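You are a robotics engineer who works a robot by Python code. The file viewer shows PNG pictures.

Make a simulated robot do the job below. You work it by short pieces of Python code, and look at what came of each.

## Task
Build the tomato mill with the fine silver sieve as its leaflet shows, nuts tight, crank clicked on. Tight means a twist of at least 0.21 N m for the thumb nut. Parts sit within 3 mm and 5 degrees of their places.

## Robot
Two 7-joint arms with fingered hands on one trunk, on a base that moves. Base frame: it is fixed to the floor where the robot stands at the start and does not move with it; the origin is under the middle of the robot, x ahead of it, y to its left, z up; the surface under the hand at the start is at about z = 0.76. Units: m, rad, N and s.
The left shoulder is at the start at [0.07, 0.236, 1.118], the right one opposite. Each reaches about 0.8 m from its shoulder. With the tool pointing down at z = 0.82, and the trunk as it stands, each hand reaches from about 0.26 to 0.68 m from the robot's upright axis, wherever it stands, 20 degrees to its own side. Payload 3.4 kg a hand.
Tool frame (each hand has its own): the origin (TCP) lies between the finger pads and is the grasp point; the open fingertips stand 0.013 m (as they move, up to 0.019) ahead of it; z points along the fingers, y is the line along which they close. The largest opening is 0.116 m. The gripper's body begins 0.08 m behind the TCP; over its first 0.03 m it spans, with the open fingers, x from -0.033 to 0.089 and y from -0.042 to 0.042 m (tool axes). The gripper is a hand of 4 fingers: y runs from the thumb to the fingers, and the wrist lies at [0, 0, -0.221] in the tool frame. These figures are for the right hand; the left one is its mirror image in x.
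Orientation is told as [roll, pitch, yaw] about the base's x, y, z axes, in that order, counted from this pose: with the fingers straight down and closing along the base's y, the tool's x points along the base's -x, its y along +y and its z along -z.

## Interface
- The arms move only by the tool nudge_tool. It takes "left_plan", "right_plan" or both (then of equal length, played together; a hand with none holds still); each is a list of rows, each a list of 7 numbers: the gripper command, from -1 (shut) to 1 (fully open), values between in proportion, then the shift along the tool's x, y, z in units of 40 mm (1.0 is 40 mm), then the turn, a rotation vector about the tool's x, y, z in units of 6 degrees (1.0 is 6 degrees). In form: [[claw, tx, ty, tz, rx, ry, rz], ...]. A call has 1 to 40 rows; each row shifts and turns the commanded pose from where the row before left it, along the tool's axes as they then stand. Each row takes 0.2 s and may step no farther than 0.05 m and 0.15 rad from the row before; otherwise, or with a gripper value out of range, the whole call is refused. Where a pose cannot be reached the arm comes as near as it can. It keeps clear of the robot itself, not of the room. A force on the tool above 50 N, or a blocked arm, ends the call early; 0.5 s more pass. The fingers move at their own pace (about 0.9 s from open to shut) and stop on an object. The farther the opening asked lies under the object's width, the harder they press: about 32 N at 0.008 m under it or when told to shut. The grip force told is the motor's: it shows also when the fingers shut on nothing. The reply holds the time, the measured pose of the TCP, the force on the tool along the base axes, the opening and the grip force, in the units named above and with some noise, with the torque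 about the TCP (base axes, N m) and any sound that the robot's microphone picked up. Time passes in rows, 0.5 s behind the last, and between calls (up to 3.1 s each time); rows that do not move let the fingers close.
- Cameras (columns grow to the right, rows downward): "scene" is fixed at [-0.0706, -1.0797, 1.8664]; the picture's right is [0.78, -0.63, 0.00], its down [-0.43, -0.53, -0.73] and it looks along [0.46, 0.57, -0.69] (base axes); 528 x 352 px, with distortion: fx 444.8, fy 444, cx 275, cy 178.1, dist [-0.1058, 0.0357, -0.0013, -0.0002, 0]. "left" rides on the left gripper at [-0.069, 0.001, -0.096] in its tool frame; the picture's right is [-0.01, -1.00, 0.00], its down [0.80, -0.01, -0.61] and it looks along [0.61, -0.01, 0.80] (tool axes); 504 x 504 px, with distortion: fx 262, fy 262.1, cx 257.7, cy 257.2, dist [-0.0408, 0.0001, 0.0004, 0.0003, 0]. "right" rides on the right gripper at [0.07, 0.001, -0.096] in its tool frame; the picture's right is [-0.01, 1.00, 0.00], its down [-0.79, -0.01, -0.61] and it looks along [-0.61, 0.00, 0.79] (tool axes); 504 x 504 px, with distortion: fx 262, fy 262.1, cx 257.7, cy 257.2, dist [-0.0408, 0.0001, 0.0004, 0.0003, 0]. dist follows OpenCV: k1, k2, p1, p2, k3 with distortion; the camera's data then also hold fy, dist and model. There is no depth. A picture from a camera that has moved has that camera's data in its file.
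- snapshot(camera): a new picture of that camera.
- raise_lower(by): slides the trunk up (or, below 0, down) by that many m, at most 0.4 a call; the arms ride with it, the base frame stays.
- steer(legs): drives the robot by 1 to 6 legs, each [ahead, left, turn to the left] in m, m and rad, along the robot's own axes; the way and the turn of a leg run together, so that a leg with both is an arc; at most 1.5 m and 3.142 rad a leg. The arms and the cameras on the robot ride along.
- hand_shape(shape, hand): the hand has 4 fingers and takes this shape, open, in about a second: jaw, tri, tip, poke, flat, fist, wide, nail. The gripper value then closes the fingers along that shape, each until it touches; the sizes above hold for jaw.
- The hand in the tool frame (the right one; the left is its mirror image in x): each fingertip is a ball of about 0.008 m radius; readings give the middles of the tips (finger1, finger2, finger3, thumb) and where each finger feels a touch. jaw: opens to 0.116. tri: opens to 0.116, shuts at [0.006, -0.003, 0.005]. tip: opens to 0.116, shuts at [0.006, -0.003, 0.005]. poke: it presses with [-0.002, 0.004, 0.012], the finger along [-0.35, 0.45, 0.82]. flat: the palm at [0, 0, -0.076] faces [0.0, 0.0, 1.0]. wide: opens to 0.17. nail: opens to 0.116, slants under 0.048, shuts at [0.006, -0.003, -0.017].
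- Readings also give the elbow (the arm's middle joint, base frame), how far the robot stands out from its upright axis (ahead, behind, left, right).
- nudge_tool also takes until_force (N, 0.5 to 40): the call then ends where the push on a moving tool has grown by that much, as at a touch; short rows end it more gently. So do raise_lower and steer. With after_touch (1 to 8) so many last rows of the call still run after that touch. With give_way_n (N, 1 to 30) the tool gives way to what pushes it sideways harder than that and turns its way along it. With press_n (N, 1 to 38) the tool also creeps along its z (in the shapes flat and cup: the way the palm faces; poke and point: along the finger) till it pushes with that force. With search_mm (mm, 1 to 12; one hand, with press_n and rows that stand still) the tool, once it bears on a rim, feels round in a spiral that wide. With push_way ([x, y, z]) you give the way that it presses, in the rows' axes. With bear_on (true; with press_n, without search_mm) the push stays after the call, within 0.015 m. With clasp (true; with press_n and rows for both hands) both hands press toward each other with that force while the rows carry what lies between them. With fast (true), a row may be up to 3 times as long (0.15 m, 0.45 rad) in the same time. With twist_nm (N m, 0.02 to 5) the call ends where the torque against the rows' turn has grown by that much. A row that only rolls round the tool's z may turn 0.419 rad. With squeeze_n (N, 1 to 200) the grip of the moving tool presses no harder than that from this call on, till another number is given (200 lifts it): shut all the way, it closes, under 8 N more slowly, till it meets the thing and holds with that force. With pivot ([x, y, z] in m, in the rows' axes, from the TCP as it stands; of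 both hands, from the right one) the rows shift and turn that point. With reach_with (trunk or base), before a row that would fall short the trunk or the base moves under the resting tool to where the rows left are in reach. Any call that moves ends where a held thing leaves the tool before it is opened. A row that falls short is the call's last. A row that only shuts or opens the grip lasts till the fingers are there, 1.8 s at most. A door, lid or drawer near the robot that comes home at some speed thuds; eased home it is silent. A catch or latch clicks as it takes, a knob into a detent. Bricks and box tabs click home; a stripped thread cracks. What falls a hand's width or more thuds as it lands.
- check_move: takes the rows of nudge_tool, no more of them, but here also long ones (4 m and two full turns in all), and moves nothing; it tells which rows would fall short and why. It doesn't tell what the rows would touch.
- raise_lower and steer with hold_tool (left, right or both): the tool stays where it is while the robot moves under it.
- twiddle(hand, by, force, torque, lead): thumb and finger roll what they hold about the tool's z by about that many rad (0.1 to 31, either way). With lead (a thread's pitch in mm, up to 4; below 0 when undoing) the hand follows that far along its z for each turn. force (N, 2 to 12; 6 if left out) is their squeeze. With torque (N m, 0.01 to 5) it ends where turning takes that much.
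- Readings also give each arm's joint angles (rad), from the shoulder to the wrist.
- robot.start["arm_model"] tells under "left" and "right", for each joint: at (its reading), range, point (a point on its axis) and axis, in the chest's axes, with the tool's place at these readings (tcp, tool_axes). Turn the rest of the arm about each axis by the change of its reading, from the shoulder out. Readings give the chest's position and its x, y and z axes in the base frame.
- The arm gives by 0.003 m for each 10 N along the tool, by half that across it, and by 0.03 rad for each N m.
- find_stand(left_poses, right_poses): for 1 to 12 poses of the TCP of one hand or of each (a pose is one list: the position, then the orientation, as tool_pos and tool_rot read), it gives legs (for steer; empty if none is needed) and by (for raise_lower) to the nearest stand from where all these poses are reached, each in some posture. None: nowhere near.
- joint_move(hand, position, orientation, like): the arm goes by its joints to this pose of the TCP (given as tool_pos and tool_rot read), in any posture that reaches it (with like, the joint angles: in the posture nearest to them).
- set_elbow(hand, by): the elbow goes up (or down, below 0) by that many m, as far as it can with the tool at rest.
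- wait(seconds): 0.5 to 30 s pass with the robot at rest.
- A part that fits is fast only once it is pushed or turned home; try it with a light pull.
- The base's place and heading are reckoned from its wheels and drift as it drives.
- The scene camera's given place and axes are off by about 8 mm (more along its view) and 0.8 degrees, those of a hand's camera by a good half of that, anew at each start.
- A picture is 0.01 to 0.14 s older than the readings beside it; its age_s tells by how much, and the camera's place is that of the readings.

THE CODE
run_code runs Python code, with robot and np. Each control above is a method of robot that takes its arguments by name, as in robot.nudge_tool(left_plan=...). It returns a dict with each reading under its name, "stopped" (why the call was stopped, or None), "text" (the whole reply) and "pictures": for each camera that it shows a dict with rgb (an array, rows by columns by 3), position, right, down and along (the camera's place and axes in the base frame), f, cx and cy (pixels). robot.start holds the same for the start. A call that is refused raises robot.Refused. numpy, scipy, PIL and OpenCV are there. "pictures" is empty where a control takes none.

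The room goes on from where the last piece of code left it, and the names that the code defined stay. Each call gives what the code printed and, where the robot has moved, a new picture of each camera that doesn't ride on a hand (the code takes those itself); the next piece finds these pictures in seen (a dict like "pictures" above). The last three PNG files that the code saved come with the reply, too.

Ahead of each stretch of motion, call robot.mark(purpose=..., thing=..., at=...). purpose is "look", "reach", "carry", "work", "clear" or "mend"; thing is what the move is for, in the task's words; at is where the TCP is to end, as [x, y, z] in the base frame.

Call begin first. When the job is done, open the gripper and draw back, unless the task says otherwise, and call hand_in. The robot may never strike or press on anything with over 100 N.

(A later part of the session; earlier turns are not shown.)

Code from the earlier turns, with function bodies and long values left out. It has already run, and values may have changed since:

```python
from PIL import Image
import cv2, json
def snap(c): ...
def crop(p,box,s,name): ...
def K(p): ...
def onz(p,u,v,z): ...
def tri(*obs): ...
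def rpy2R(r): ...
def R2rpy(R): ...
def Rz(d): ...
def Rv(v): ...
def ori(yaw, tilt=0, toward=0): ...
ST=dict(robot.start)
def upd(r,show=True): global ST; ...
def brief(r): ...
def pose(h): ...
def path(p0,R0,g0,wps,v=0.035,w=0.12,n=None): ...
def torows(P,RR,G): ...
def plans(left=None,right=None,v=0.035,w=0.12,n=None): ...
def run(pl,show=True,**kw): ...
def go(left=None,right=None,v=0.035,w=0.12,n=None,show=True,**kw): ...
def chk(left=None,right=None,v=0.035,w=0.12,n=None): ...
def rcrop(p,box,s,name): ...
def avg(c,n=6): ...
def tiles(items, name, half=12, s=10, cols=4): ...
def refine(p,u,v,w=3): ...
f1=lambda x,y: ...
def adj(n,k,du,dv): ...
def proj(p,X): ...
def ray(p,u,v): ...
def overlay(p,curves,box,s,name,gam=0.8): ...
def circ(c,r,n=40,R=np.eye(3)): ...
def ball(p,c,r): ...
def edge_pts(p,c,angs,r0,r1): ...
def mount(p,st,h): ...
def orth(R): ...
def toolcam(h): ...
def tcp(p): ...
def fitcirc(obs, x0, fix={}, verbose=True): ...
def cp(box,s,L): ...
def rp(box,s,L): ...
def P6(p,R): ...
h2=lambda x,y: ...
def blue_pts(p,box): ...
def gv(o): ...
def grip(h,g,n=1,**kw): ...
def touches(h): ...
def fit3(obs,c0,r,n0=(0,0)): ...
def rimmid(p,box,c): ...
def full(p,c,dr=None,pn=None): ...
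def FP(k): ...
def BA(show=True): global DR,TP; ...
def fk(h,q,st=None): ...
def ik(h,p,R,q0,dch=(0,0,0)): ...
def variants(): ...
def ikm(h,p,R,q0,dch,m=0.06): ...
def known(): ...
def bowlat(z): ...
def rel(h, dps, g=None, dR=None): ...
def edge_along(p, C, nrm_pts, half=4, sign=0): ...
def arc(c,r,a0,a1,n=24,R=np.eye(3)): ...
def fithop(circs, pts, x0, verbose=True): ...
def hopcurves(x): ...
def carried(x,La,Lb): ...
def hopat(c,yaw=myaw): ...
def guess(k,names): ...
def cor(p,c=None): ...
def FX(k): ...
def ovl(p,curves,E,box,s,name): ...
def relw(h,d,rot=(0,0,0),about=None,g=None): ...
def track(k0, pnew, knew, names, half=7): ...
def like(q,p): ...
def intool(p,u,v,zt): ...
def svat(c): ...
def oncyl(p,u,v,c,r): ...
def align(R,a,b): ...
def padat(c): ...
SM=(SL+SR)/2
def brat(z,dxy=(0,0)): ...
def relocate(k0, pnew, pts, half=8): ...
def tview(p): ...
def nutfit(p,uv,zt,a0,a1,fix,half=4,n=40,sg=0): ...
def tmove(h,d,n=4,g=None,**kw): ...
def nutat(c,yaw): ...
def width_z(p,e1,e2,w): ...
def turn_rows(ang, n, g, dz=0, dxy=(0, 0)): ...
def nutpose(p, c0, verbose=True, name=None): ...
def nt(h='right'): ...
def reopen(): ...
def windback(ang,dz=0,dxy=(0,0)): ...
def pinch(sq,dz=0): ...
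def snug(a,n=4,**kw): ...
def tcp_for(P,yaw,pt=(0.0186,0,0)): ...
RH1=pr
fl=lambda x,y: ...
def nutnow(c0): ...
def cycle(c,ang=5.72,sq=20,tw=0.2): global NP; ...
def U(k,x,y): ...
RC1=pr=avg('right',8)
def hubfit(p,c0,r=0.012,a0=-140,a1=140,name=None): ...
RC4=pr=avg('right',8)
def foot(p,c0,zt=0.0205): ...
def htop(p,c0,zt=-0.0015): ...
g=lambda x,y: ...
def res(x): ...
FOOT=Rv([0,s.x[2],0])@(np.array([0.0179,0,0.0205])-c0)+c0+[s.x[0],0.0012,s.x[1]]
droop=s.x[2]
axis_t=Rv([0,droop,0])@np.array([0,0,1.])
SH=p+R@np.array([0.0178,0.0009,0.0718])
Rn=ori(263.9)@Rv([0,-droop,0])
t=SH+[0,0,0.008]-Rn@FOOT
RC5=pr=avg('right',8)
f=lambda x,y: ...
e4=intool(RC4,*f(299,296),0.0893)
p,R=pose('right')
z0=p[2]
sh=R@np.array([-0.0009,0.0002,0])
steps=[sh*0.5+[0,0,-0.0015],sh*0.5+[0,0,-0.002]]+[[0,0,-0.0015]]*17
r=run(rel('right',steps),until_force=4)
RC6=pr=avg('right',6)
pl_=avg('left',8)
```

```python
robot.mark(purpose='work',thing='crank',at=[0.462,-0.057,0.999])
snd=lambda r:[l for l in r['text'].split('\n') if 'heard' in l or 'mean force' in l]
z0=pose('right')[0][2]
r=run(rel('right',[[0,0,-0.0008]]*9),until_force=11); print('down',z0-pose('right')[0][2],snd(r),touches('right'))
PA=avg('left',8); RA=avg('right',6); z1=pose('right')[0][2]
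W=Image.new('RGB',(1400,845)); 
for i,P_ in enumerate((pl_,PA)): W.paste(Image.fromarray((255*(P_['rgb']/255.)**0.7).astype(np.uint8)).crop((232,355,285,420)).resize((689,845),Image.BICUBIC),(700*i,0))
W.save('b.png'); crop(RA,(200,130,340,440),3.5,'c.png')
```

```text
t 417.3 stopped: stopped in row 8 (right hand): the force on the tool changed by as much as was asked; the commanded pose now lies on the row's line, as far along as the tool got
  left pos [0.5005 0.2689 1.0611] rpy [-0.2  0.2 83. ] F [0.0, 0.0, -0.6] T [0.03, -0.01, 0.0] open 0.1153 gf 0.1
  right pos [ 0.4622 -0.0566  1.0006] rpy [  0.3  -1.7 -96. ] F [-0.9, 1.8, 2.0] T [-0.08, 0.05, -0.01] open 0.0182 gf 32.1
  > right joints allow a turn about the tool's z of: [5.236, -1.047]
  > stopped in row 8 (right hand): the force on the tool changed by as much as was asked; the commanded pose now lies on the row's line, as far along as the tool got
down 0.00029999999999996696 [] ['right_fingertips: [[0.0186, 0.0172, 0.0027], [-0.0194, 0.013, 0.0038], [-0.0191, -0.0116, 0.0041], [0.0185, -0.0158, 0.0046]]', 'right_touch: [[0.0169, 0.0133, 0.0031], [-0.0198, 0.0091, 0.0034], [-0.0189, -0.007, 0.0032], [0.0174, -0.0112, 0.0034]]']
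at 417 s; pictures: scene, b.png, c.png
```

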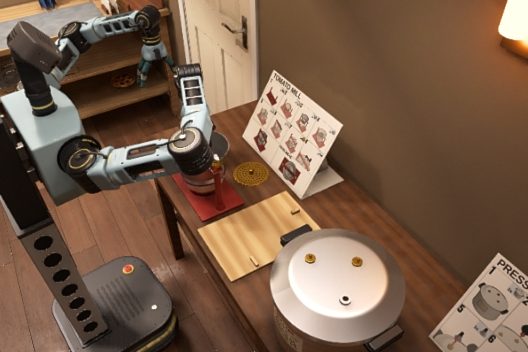

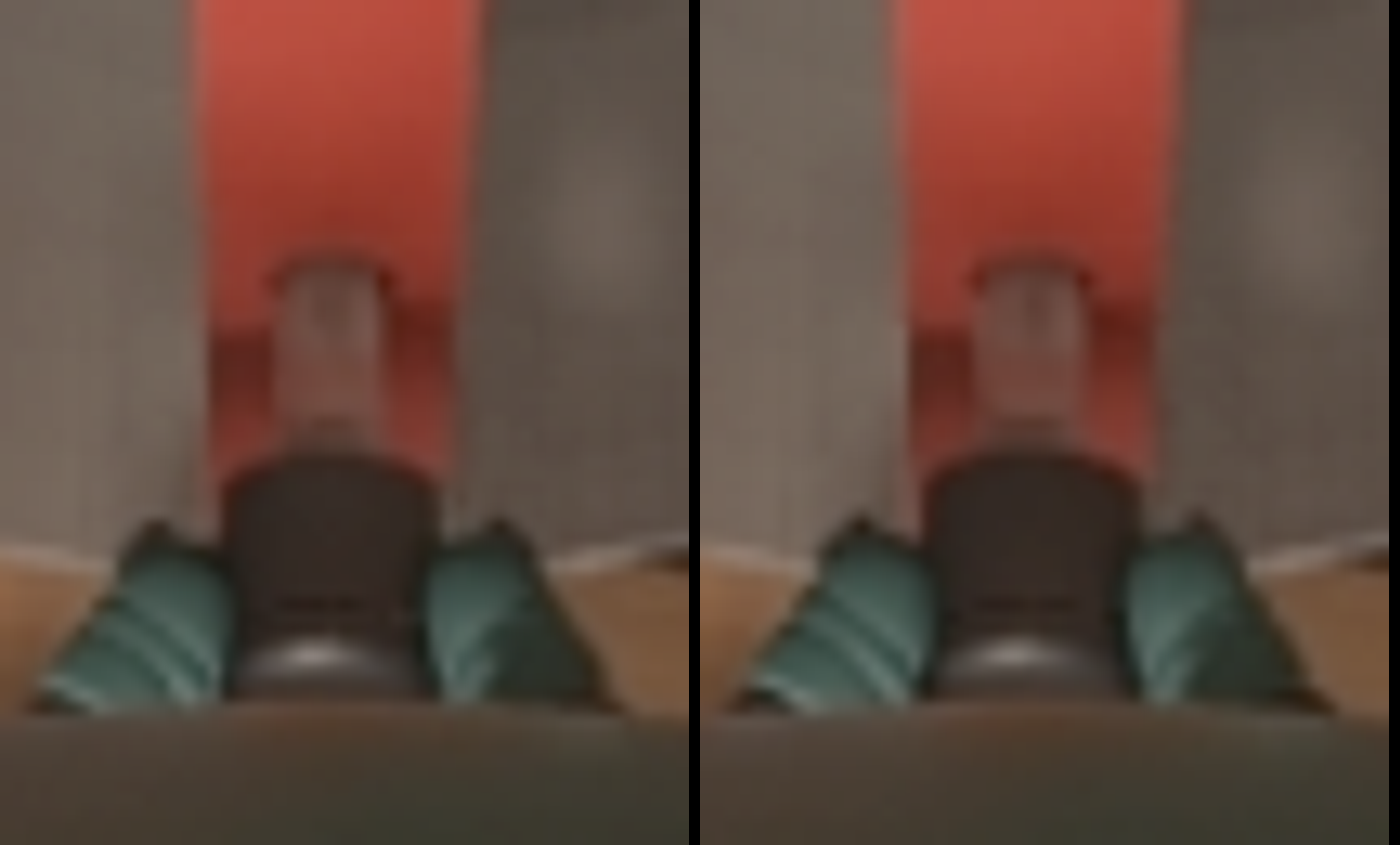

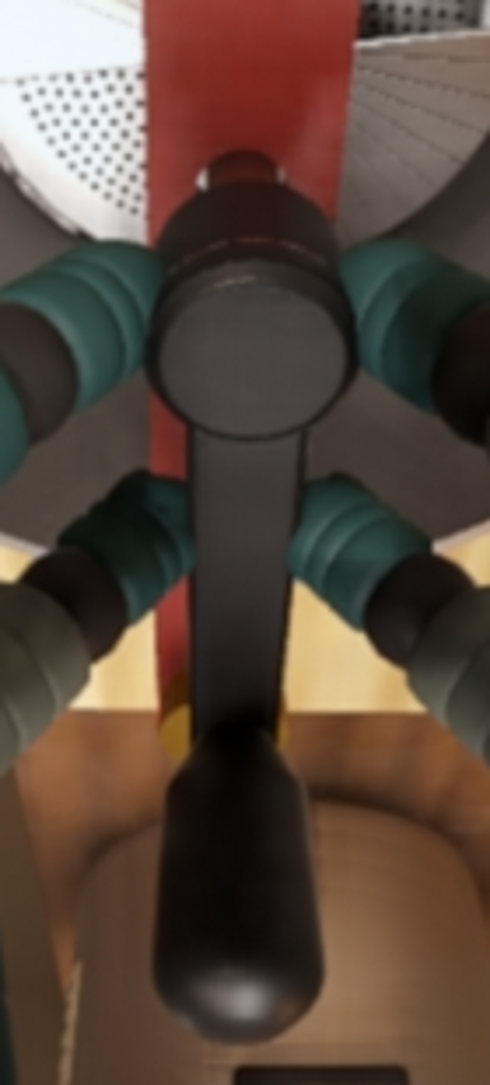

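```python
robot.mark(purpose='work',thing='crank',at=[0.462,-0.057,1.002])
r=run({'right_plan':rel('right',[[0,0,0.0007]]*5+[[0,0,0]]*3)['right_plan']},until_force=8); print('up',pose('right')[0][2]-z1,snd(r),touches('right'))
PB=avg('left',8); RB=avg('right',6)
W=Image.new('RGB',(1400,845)); 
for i,P_ in enumerate((PA,PB)): W.paste(Image.fromarray((255*(P_['rgb']/255.)**0.7).astype(np.uint8)).crop((232,355,285,420)).resize((689,845),Image.BICUBIC),(700*i,0))
W.save('b.png')
W=Image.new('RGB',(1500,750)); 
for i,P_ in enumerate((RA,RB)): W.paste(Image.fromarray(P_['rgb']).crop((175,70,355,250)).resize((750,750),Image.BICUBIC),(750*i,0))
W.save('c.png')
```

```text
t 419.6 stopped: None
  left pos [0.5006 0.2686 1.0613] rpy [-0.2  0.2 83. ] F [0.0, 0.4, -0.5] T [0.0, -0.04, -0.04] open 0.1153 gf 0.1
  right pos [ 0.4625 -0.0549  1.0015] rpy [  0.3  -1.6 -96. ] F [-0.3, -1.0, -0.8] T [-0.07, 0.05, -0.04] open 0.0177 gf 22.4
  > right joints allow a turn about the tool's z of: [5.236, -1.047]
up 0.0009000000000001229 ['left_mean force: [-0.11, 0.21, -0.19]', 'right_mean force: [-0.05, -0.56, -1.91]'] ['right_fingertips: [[0.0192, 0.0175, 0.004], [-0.0194, 0.013, 0.0038], [-0.0186, -0.0115, 0.0043], [0.0185, -0.0158, 0.0046]]', 'right_touch: [[0.0167, 0.0131, 0.0035], [-0.0189, 0.0086, 0.0039], [-0.0183, -0.0066, 0.0041], [0.0172, -0.0123, 0.0026]]']
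at 420 s; pictures: scene, b.png, c.png
```

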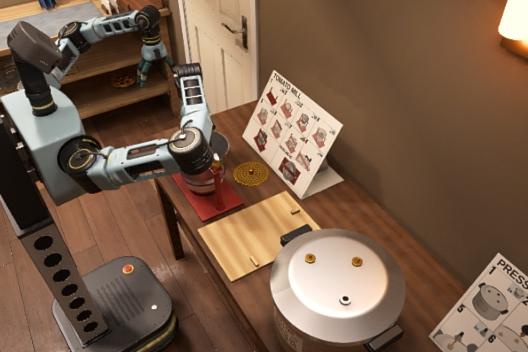

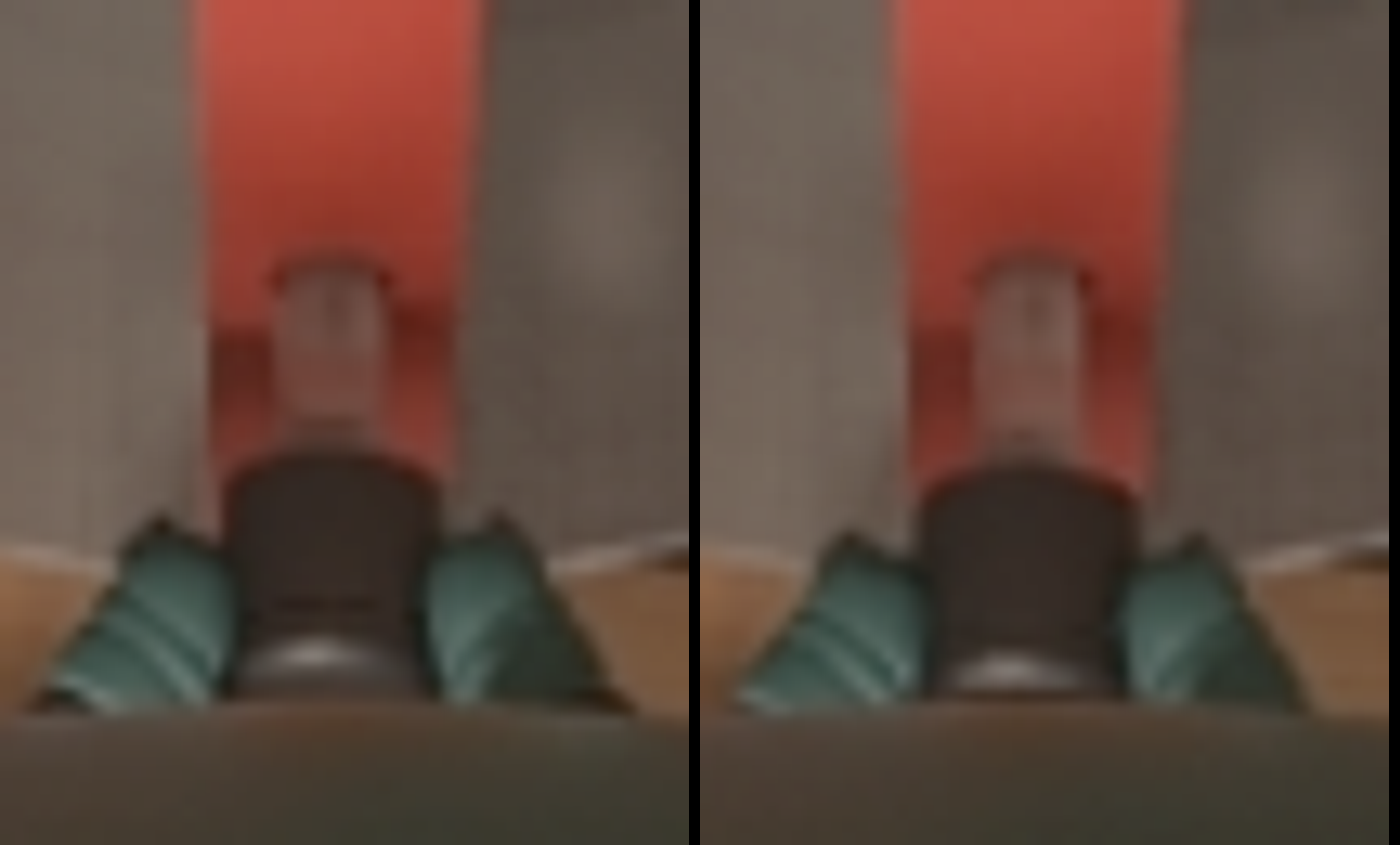

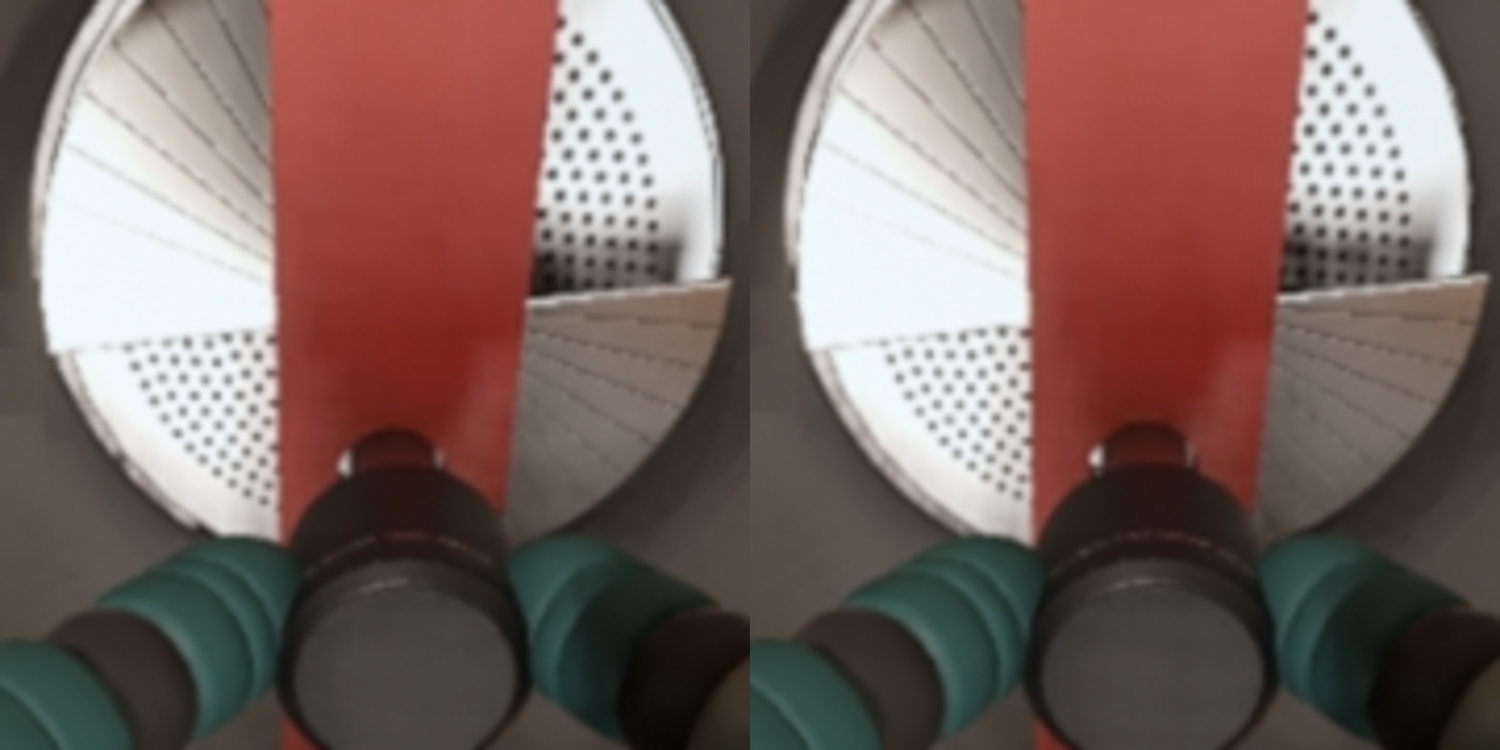

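```python
robot.mark(purpose='work',thing='crank',at=[0.462,-0.057,1.000])
r=run({'right_plan':rel('right',[[0,0,-0.0007]]*7)['right_plan']},until_force=4); print('z',pose('right')[0][2]-z1,snd(r))
PC=avg('left',8); RC=avg('right',6)
W=Image.new('RGB',(1400,845)); 
for i,P_ in enumerate((PA,PC)): W.paste(Image.fromarray((255*(P_['rgb']/255.)**0.7).astype(np.uint8)).crop((232,355,285,420)).resize((689,845),Image.BICUBIC),(700*i,0))
W.save('b.png')
W=Image.new('RGB',(1500,750)); 
for i,P_ in enumerate((RA,RC)): W.paste(Image.fromarray(P_['rgb']).crop((175,70,355,250)).resize((750,750),Image.BICUBIC),(750*i,0))
W.save('c.png')
g=lambda x,y:(200+x/3.5-.5,130+y/3.5-.5)
```

```text
t 421.8 stopped: stopped in row 7 (right hand): the force on the tool changed by as much as was asked; the commanded pose now lies on the row's line, as far along as the tool got
  left pos [0.5004 0.2689 1.0611] rpy [-0.2  0.2 83. ] F [0.5, -0.2, 0.5] T [0.03, 0.01, -0.01] open 0.1153 gf 0.1
  right pos [ 0.4631 -0.0557  0.9996] rpy [  0.3  -1.7 -96. ] F [0.2, 0.6, 1.0] T [-0.1, 0.04, 0.02] open 0.0178 gf 32.0
  > right joints allow a turn about the tool's z of: [5.236, -1.047]
  > stopped in row 7 (right hand): the force on the tool changed by as much as was asked; the commanded pose now lies on the row's line, as far along as the tool got
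z -0.0009999999999998899 []
at 422 s; pictures: scene, b.png, c.png
```

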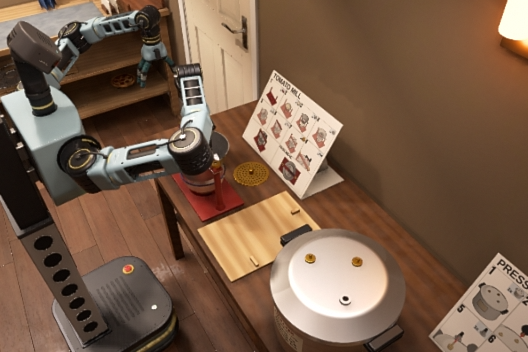

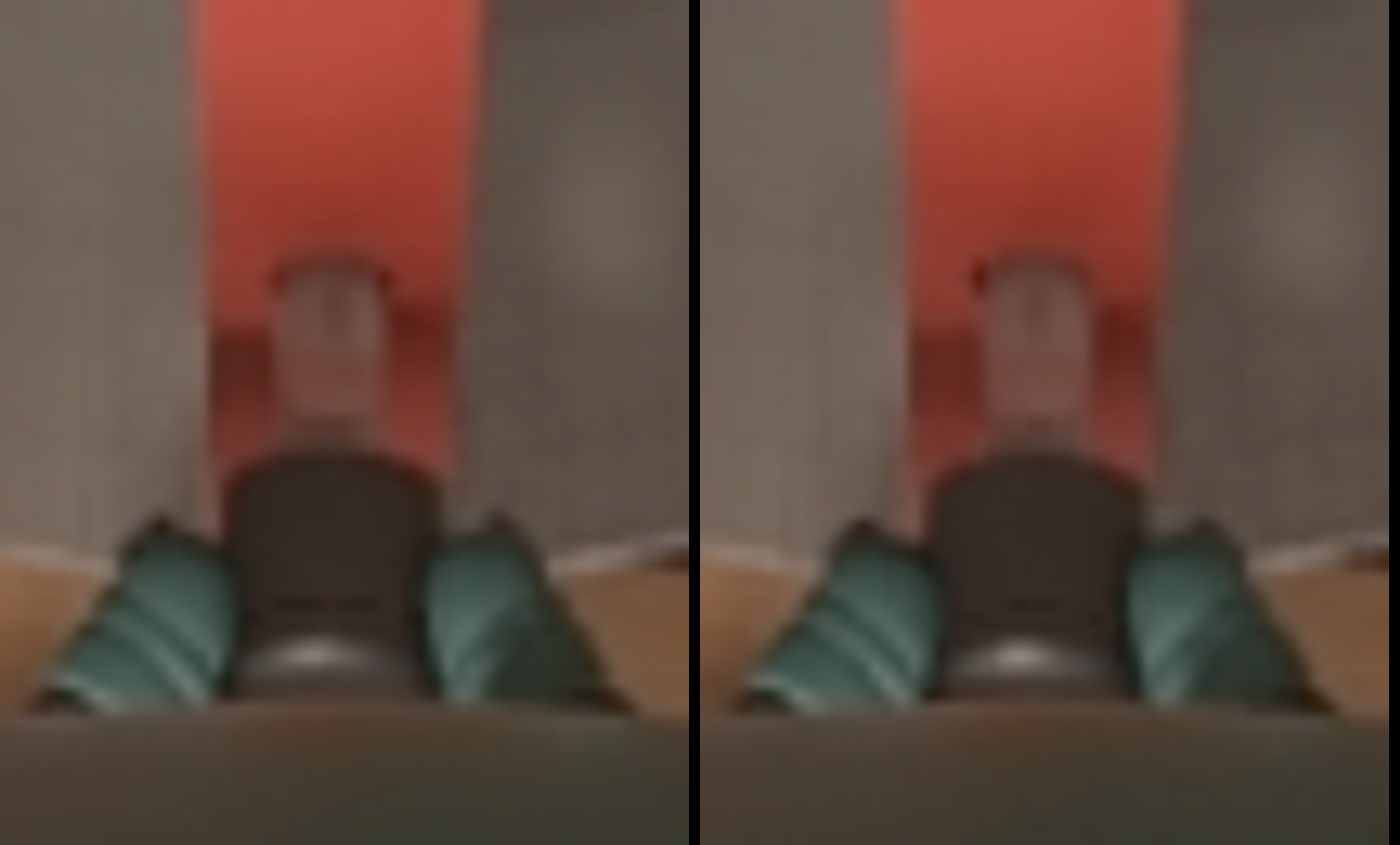

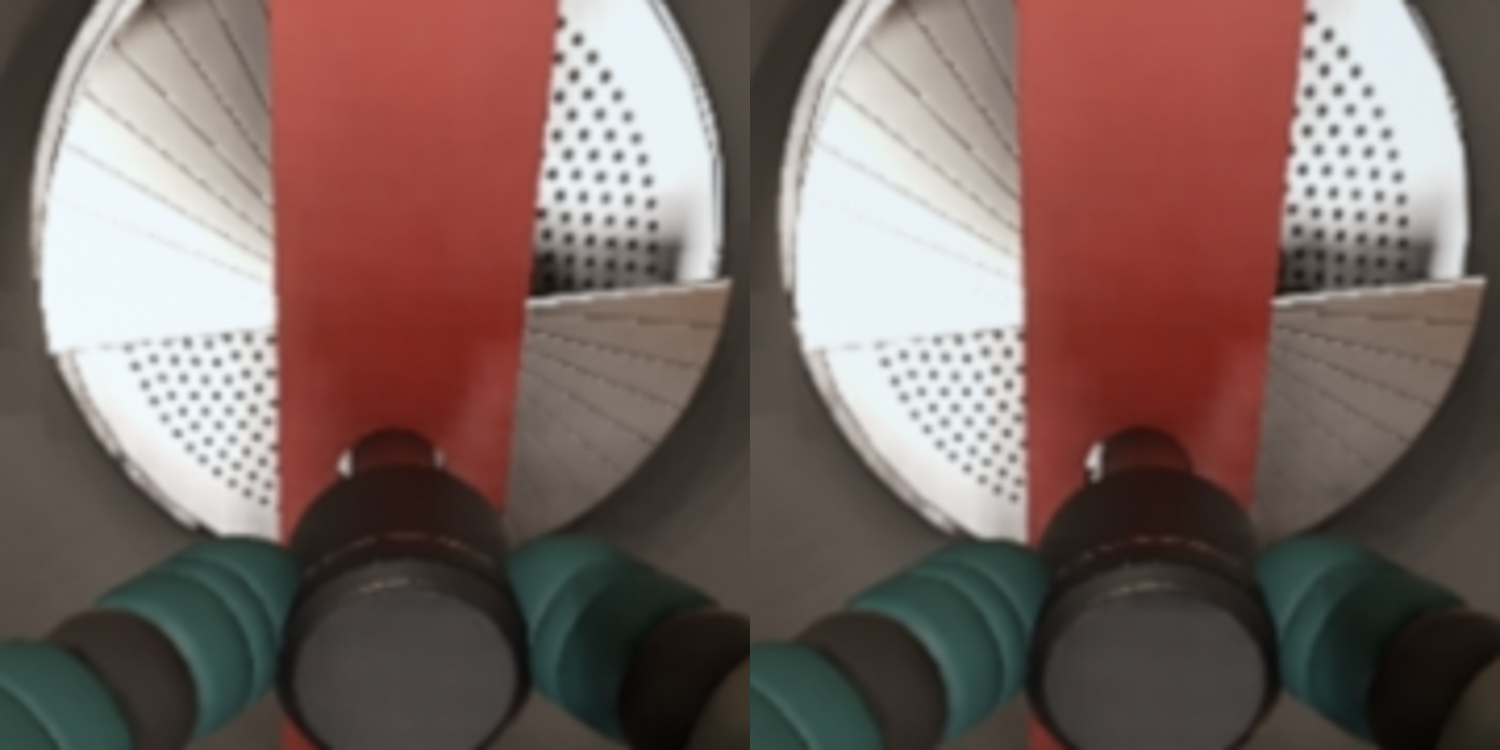

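```python
p,R=pose('right')
robot.mark(purpose='clear',thing='crank',at=[0.45,-0.05,1.14])
r=grip('right',gv(0.06),1,show=False,squeeze_n=200)
if ST['right_opening']<0.05: r=grip('right',gv(0.06),2,show=False)
print(ST['right_opening'],touches('right')); assert ST['right_opening']>0.05
W_=[(p+[0,0,0.03],R,gv(0.08)),(p+[0,0.003,0.08],ori(263),1.0),(np.array([0.46,-0.045,1.14]),ori(263),1.0)]
r=chk(right=W_,v=0.02)
if 'every row' in r['text']: r=go(right=W_,v=0.02)
RF=avg('right',8); LF_=avg('left',8); SF=avg('scene',6)
crop(RF,(140,20,400,330),3.4,'a.png'); crop(LF_,(170,210,350,420),5,'b.png'); crop(SF,(140,100,340,260),6,'c.png')
```

```text
0.0602 ['right_fingertips: [[0.0193, 0.0383, 0.0042], [-0.019, 0.0375, 0.0035], [-0.0187, -0.0386, 0.0044], [0.0184, -0.0395, 0.0043]]']
10 rows: every row is in reach
right fingertips at the last pose, as now bent (base frame): [[0.5, -0.03, 1.136], [0.495, -0.068, 1.136], [0.419, -0.059, 1.136], [0.423, -0.022, 1.136]]
t 425.3 stopped: None
  left pos [0.5004 0.2688 1.0613] rpy [-0.2  0.2 83. ] F [0.5, 0.0, 1.0] T [0.02, 0.01, -0.02] open 0.1153 gf 0.1
  right pos [ 0.4591 -0.0452  1.1399] rpy [  0.2  -0.3 -97. ] F [-0.3, 0.5, 0.1] T [-0.01, 0.0, -0.02] open 0.1158 gf 0.0
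  > right joints allow a turn about the tool's z of: [5.411, -1.047]
at 425 s; pictures: scene, a.png, b.png, c.png
```

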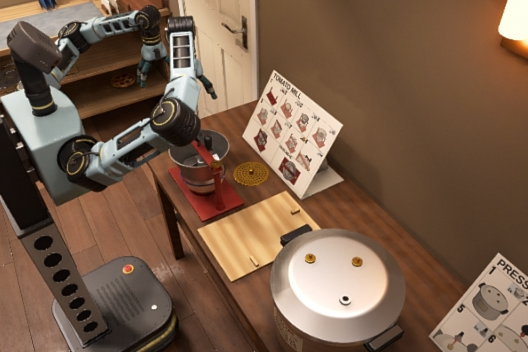

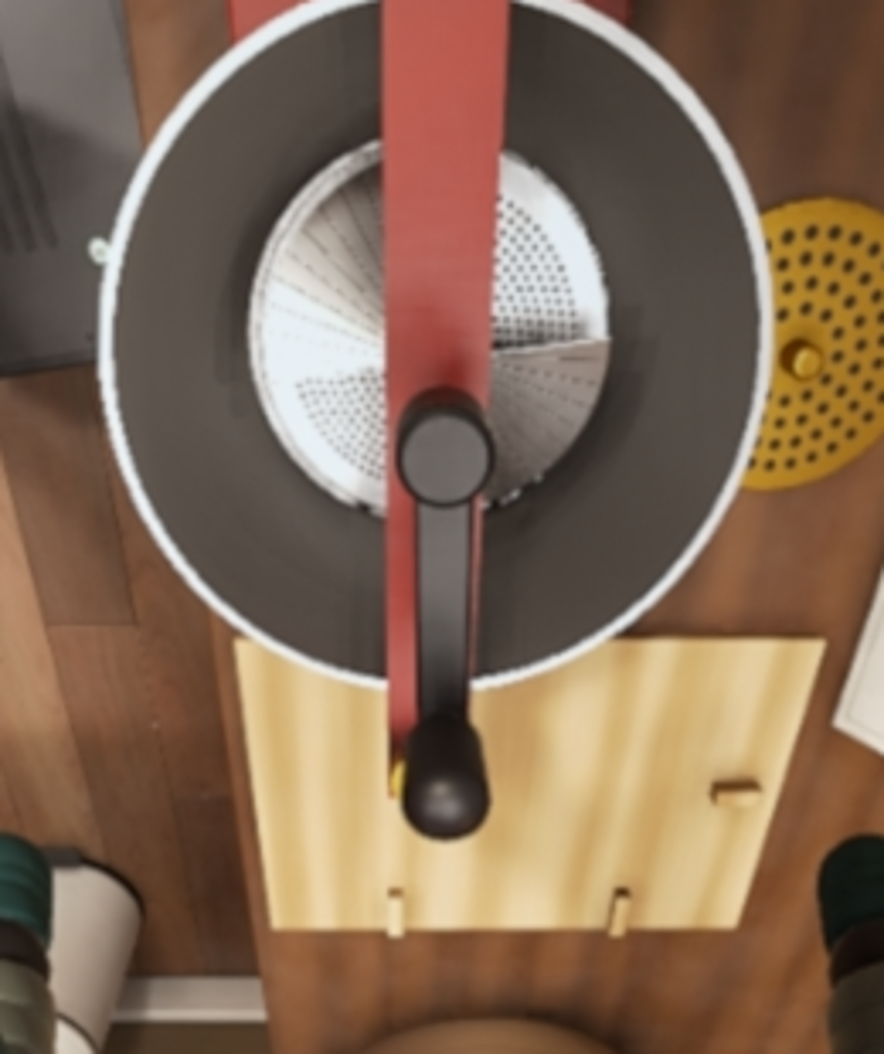

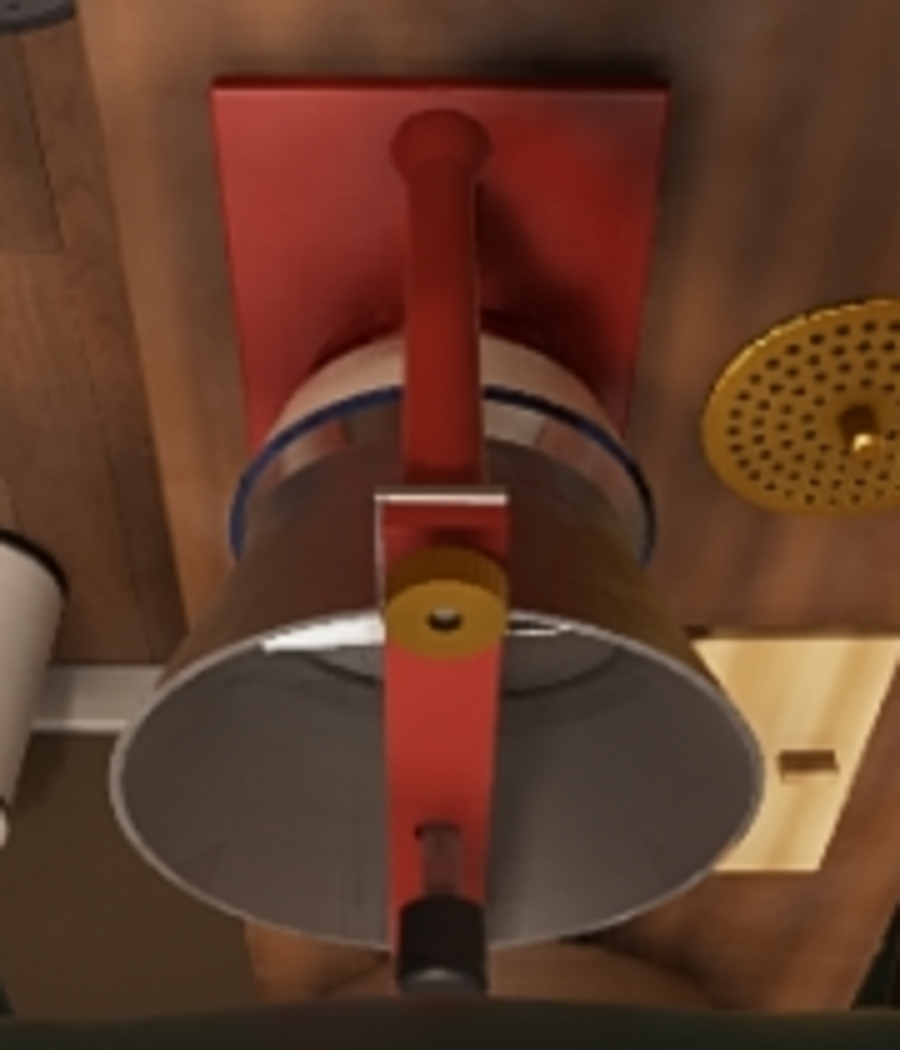

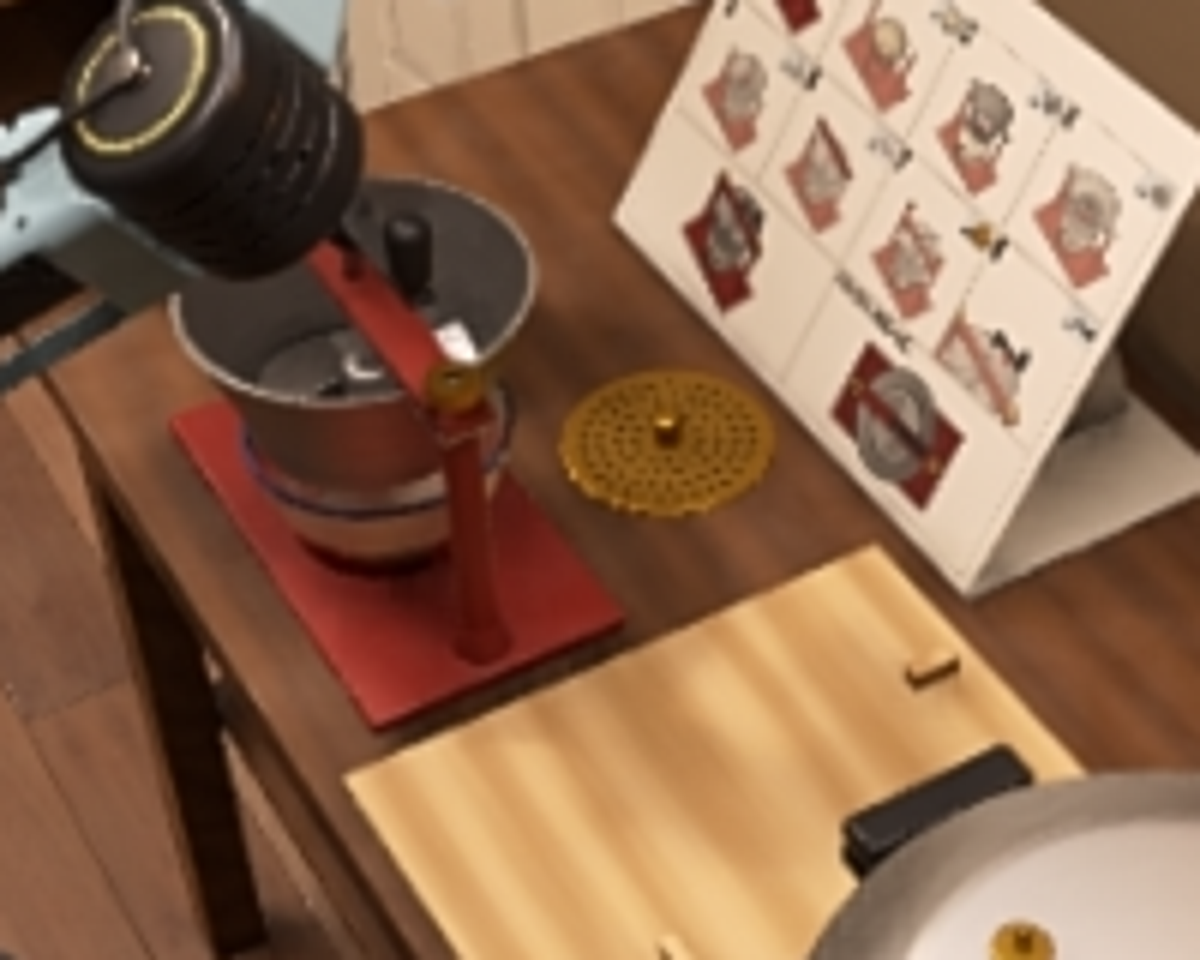

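```python
q=cor(RF); f=lambda x,y:(140+x/3.4-.5,20+y/3.4-.5)
def azm(a,b,z): A=onz(q,*f(*a),z);B=onz(q,*f(*b),z); return round(float(np.degrees(np.arctan2(*(B-A)[1::-1]))),1),A,B
print('bridge',azm((382,10),(389,740),.9555)[0],azm((509,10),(478,680),.9555)[0])
print('crank',azm((416,510),(418,710),0.999)[0],azm((475,510),(468,710),0.999)[0])
print('hub',onz(q,*f(445,461),1.002),'knob',onz(q,*f(446,795),1.036),'studs mid',SM)
# rectify the mill from above at sieve height
def topview(p,c,z,ang,half=0.14,n=700):
    q=cor(p); a=np.radians(ang); ex=np.array([np.cos(a),np.sin(a),0]); ey=np.array([-np.sin(a),np.cos(a),0])
    s=np.linspace(-half,half,n); X,Y=np.meshgrid(s,-s); P=np.array([c[0],c[1],z])+X[...,None]*ex+Y[...,None]*ey
    uv=proj(q,P.reshape(-1,3)).reshape(n,n,2).astype(np.float32); return cv2.remap(p['rgb'],uv[...,0],uv[...,1],cv2.INTER_CUBIC)
Image.fromarray(topview(RF,SM,0.86,-97,0.09)).save('a.png')
# leaflet views
best=[]
for k,v in list(globals().items()):
    if isinstance(v,dict) and 'rgb' in v and 'position' in v and k[0] in 'LR':
        try:
            qq=cor(v); X=np.array([0.73,-0.20,0.82]); uv=np.ravel(proj(qq,X)); dd=X-qq['position']
            if 40<uv[0]<464 and 40<uv[1]<390 and dd@qq['along']>0: best.append((round(float(np.linalg.norm(dd)),3),k,uv.round(0)))
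        except Exception: pass
print(sorted(best,key=lambda x:x[0])[:10])
crop(RC1,(360,0,504,170),6,'b.png'); crop(RH1,(195,310,295,425),9,'c.png')
```

```text
bridge -97.2 -96.7
crank -96.1 -96.4
hub [ 0.4644 -0.0394  1.002 ] knob [ 0.4557 -0.1199  1.036 ] studs mid [ 0.4658 -0.0394  0.9677]
[(0.283, 'R32', array([ 66., 309.])), (0.311, 'R33', array([ 93., 271.])), (0.321, 'RH1', array([242., 380.])), (0.323, 'R31', array([101., 261.])), (0.43, 'R62', array([449., 234.])), (0.434, 'L1', array([180., 126.])), (0.478, 'R6', array([164., 185.])), (0.478, 'R14', array([ 68., 247.])), (0.478, 'R15', array([ 67., 247.])), (0.478, 'R16', array([ 69., 249.]))]
at 425 s; pictures: a.png, b.png, c.png
```

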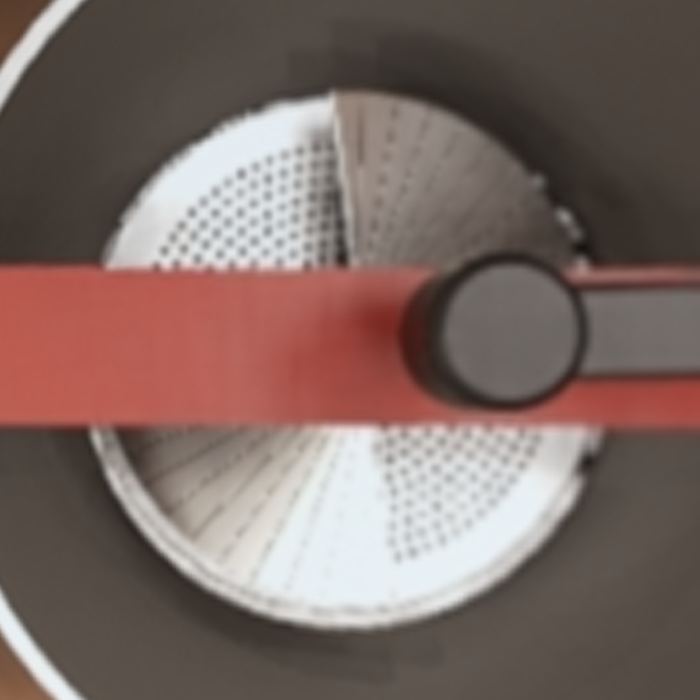

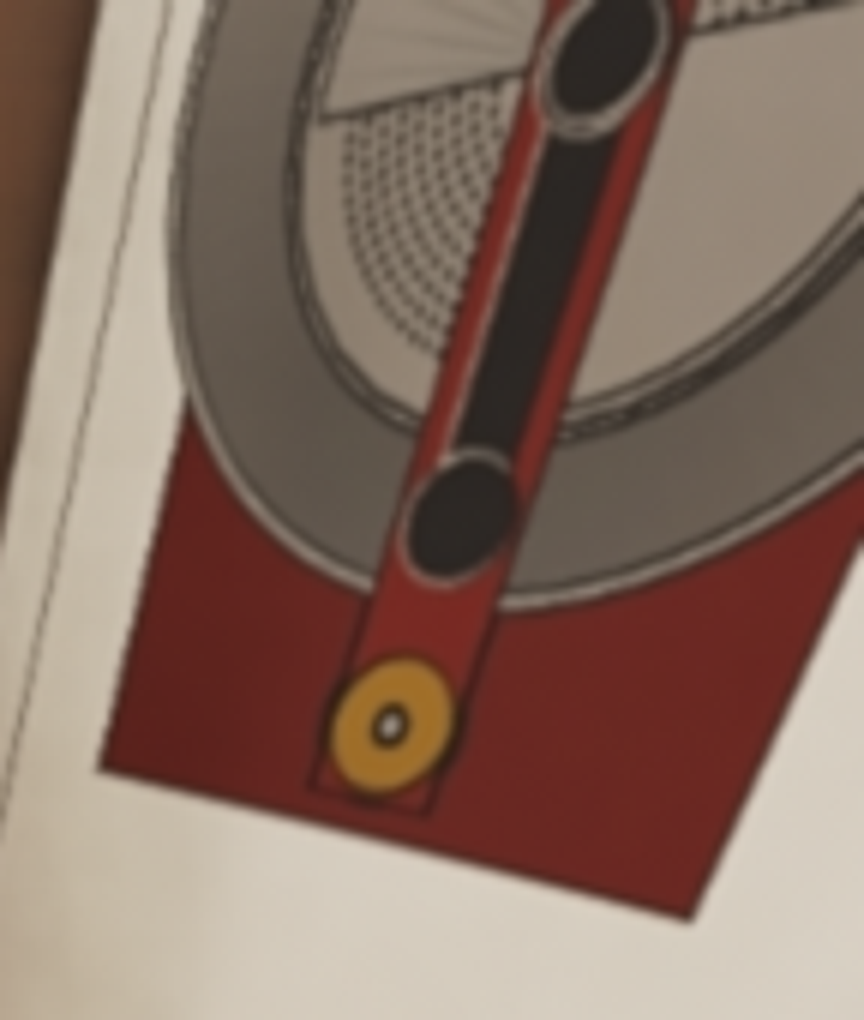

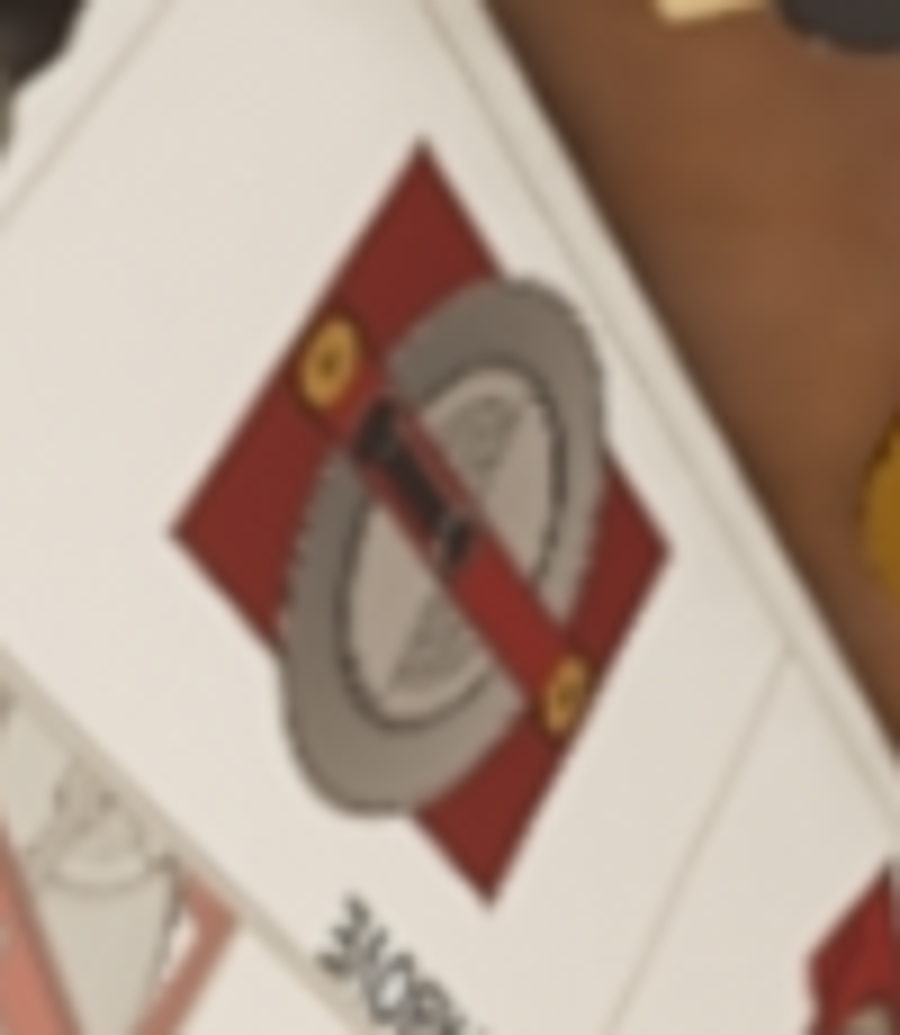

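```python
def und(p,pts):
    q=cor(p); out=[]
    for u,v in pts:
        o,d=ray(q,u,v); out.append([d@q['right']/(d@q['along']),d@q['down']/(d@q['along'])])
    return np.array(out,np.float32)
f=lambda x,y:(195+x/9-.5,310+y/9-.5)
# base corners: near-right, near-left, far-left, far-right as printed
C=und(RH1,[f(422,138),f(671,550),f(490,909),f(168,532)])
N=und(RH1,[f(330,362),f(564,693)]); Bl=und(RH1,[f(521,385),f(385,700)]); Rim=und(RH1,[f(570,300),f(320,795)])
L_,Wd=0.29,0.155
Hm=cv2.getPerspectiveTransform(C,np.array([[L_/2,-Wd/2],[-L_/2,-Wd/2],[-L_/2,Wd/2],[L_/2,Wd/2]],np.float32))
T=lambda A:cv2.perspectiveTransform(A[None],Hm)[0]
print('nuts',T(N),'rim',T(Rim)); b=T(Bl); print('blade edge, deg from the crank',np.degrees(np.arctan2(*(b[1]-b[0])[::-1])))
print('built',np.degrees(np.arctan2(270-92,335-350)),np.degrees(np.arctan2(560-430,380-398)))
```

```text
nuts [[ 0.1215 -0.0002]
 [-0.1196  0.0002]] rim [[ 0.0146 -0.0972]
 [-0.0026  0.0962]]
blade edge, deg from the crank 101.702194
built 94.81691529649262 97.88313931672974
at 425 s; pictures: none, as the robot has not moved
```

```python
def leafview(p,lean,az=83.2,c=(0.0,0.0),half=0.075,n=750):
    q=cor(p); a=np.radians(az); ex=-np.array([np.cos(a),np.sin(a),0]); back=np.array([np.sin(a),-np.cos(a),0]); l=np.radians(lean)
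    ey=back*np.sin(l)+np.array([0,0,np.cos(l)]); O=np.array([0.695,-0.30,0.761])-ex*c[0]+ey*c[1]
    s=np.linspace(-half,half,n); X,Y=np.meshgrid(s,-s); P=O+X[...,None]*ex+Y[...,None]*ey
    uv=proj(q,P.reshape(-1,3)).reshape(n,n,2).astype(np.float32); return cv2.remap(p['rgb'],uv[...,0],uv[...,1],cv2.INTER_CUBIC)
W=Image.new('RGB',(1500,1500))
for i,k in enumerate(['RC1','R32','R33','RH1']): W.paste(Image.fromarray(leafview(globals()[k],27,c=(0.105,0.05))),(750*(i%2),750*(i//2)))
W.save('a.png')
W=Image.new('RGB',(1400,1400))
for i,(P_,z) in enumerate([(RF,0.85),(RF,0.87),(RC4,0.85),(RC,0.85)]): W.paste(Image.fromarray(topview(P_,SM,z,-97,0.09)),(700*(i%2),700*(i//2)))
W.save('b.png')
```

```text
at 425 s; pictures: a.png, b.png
```

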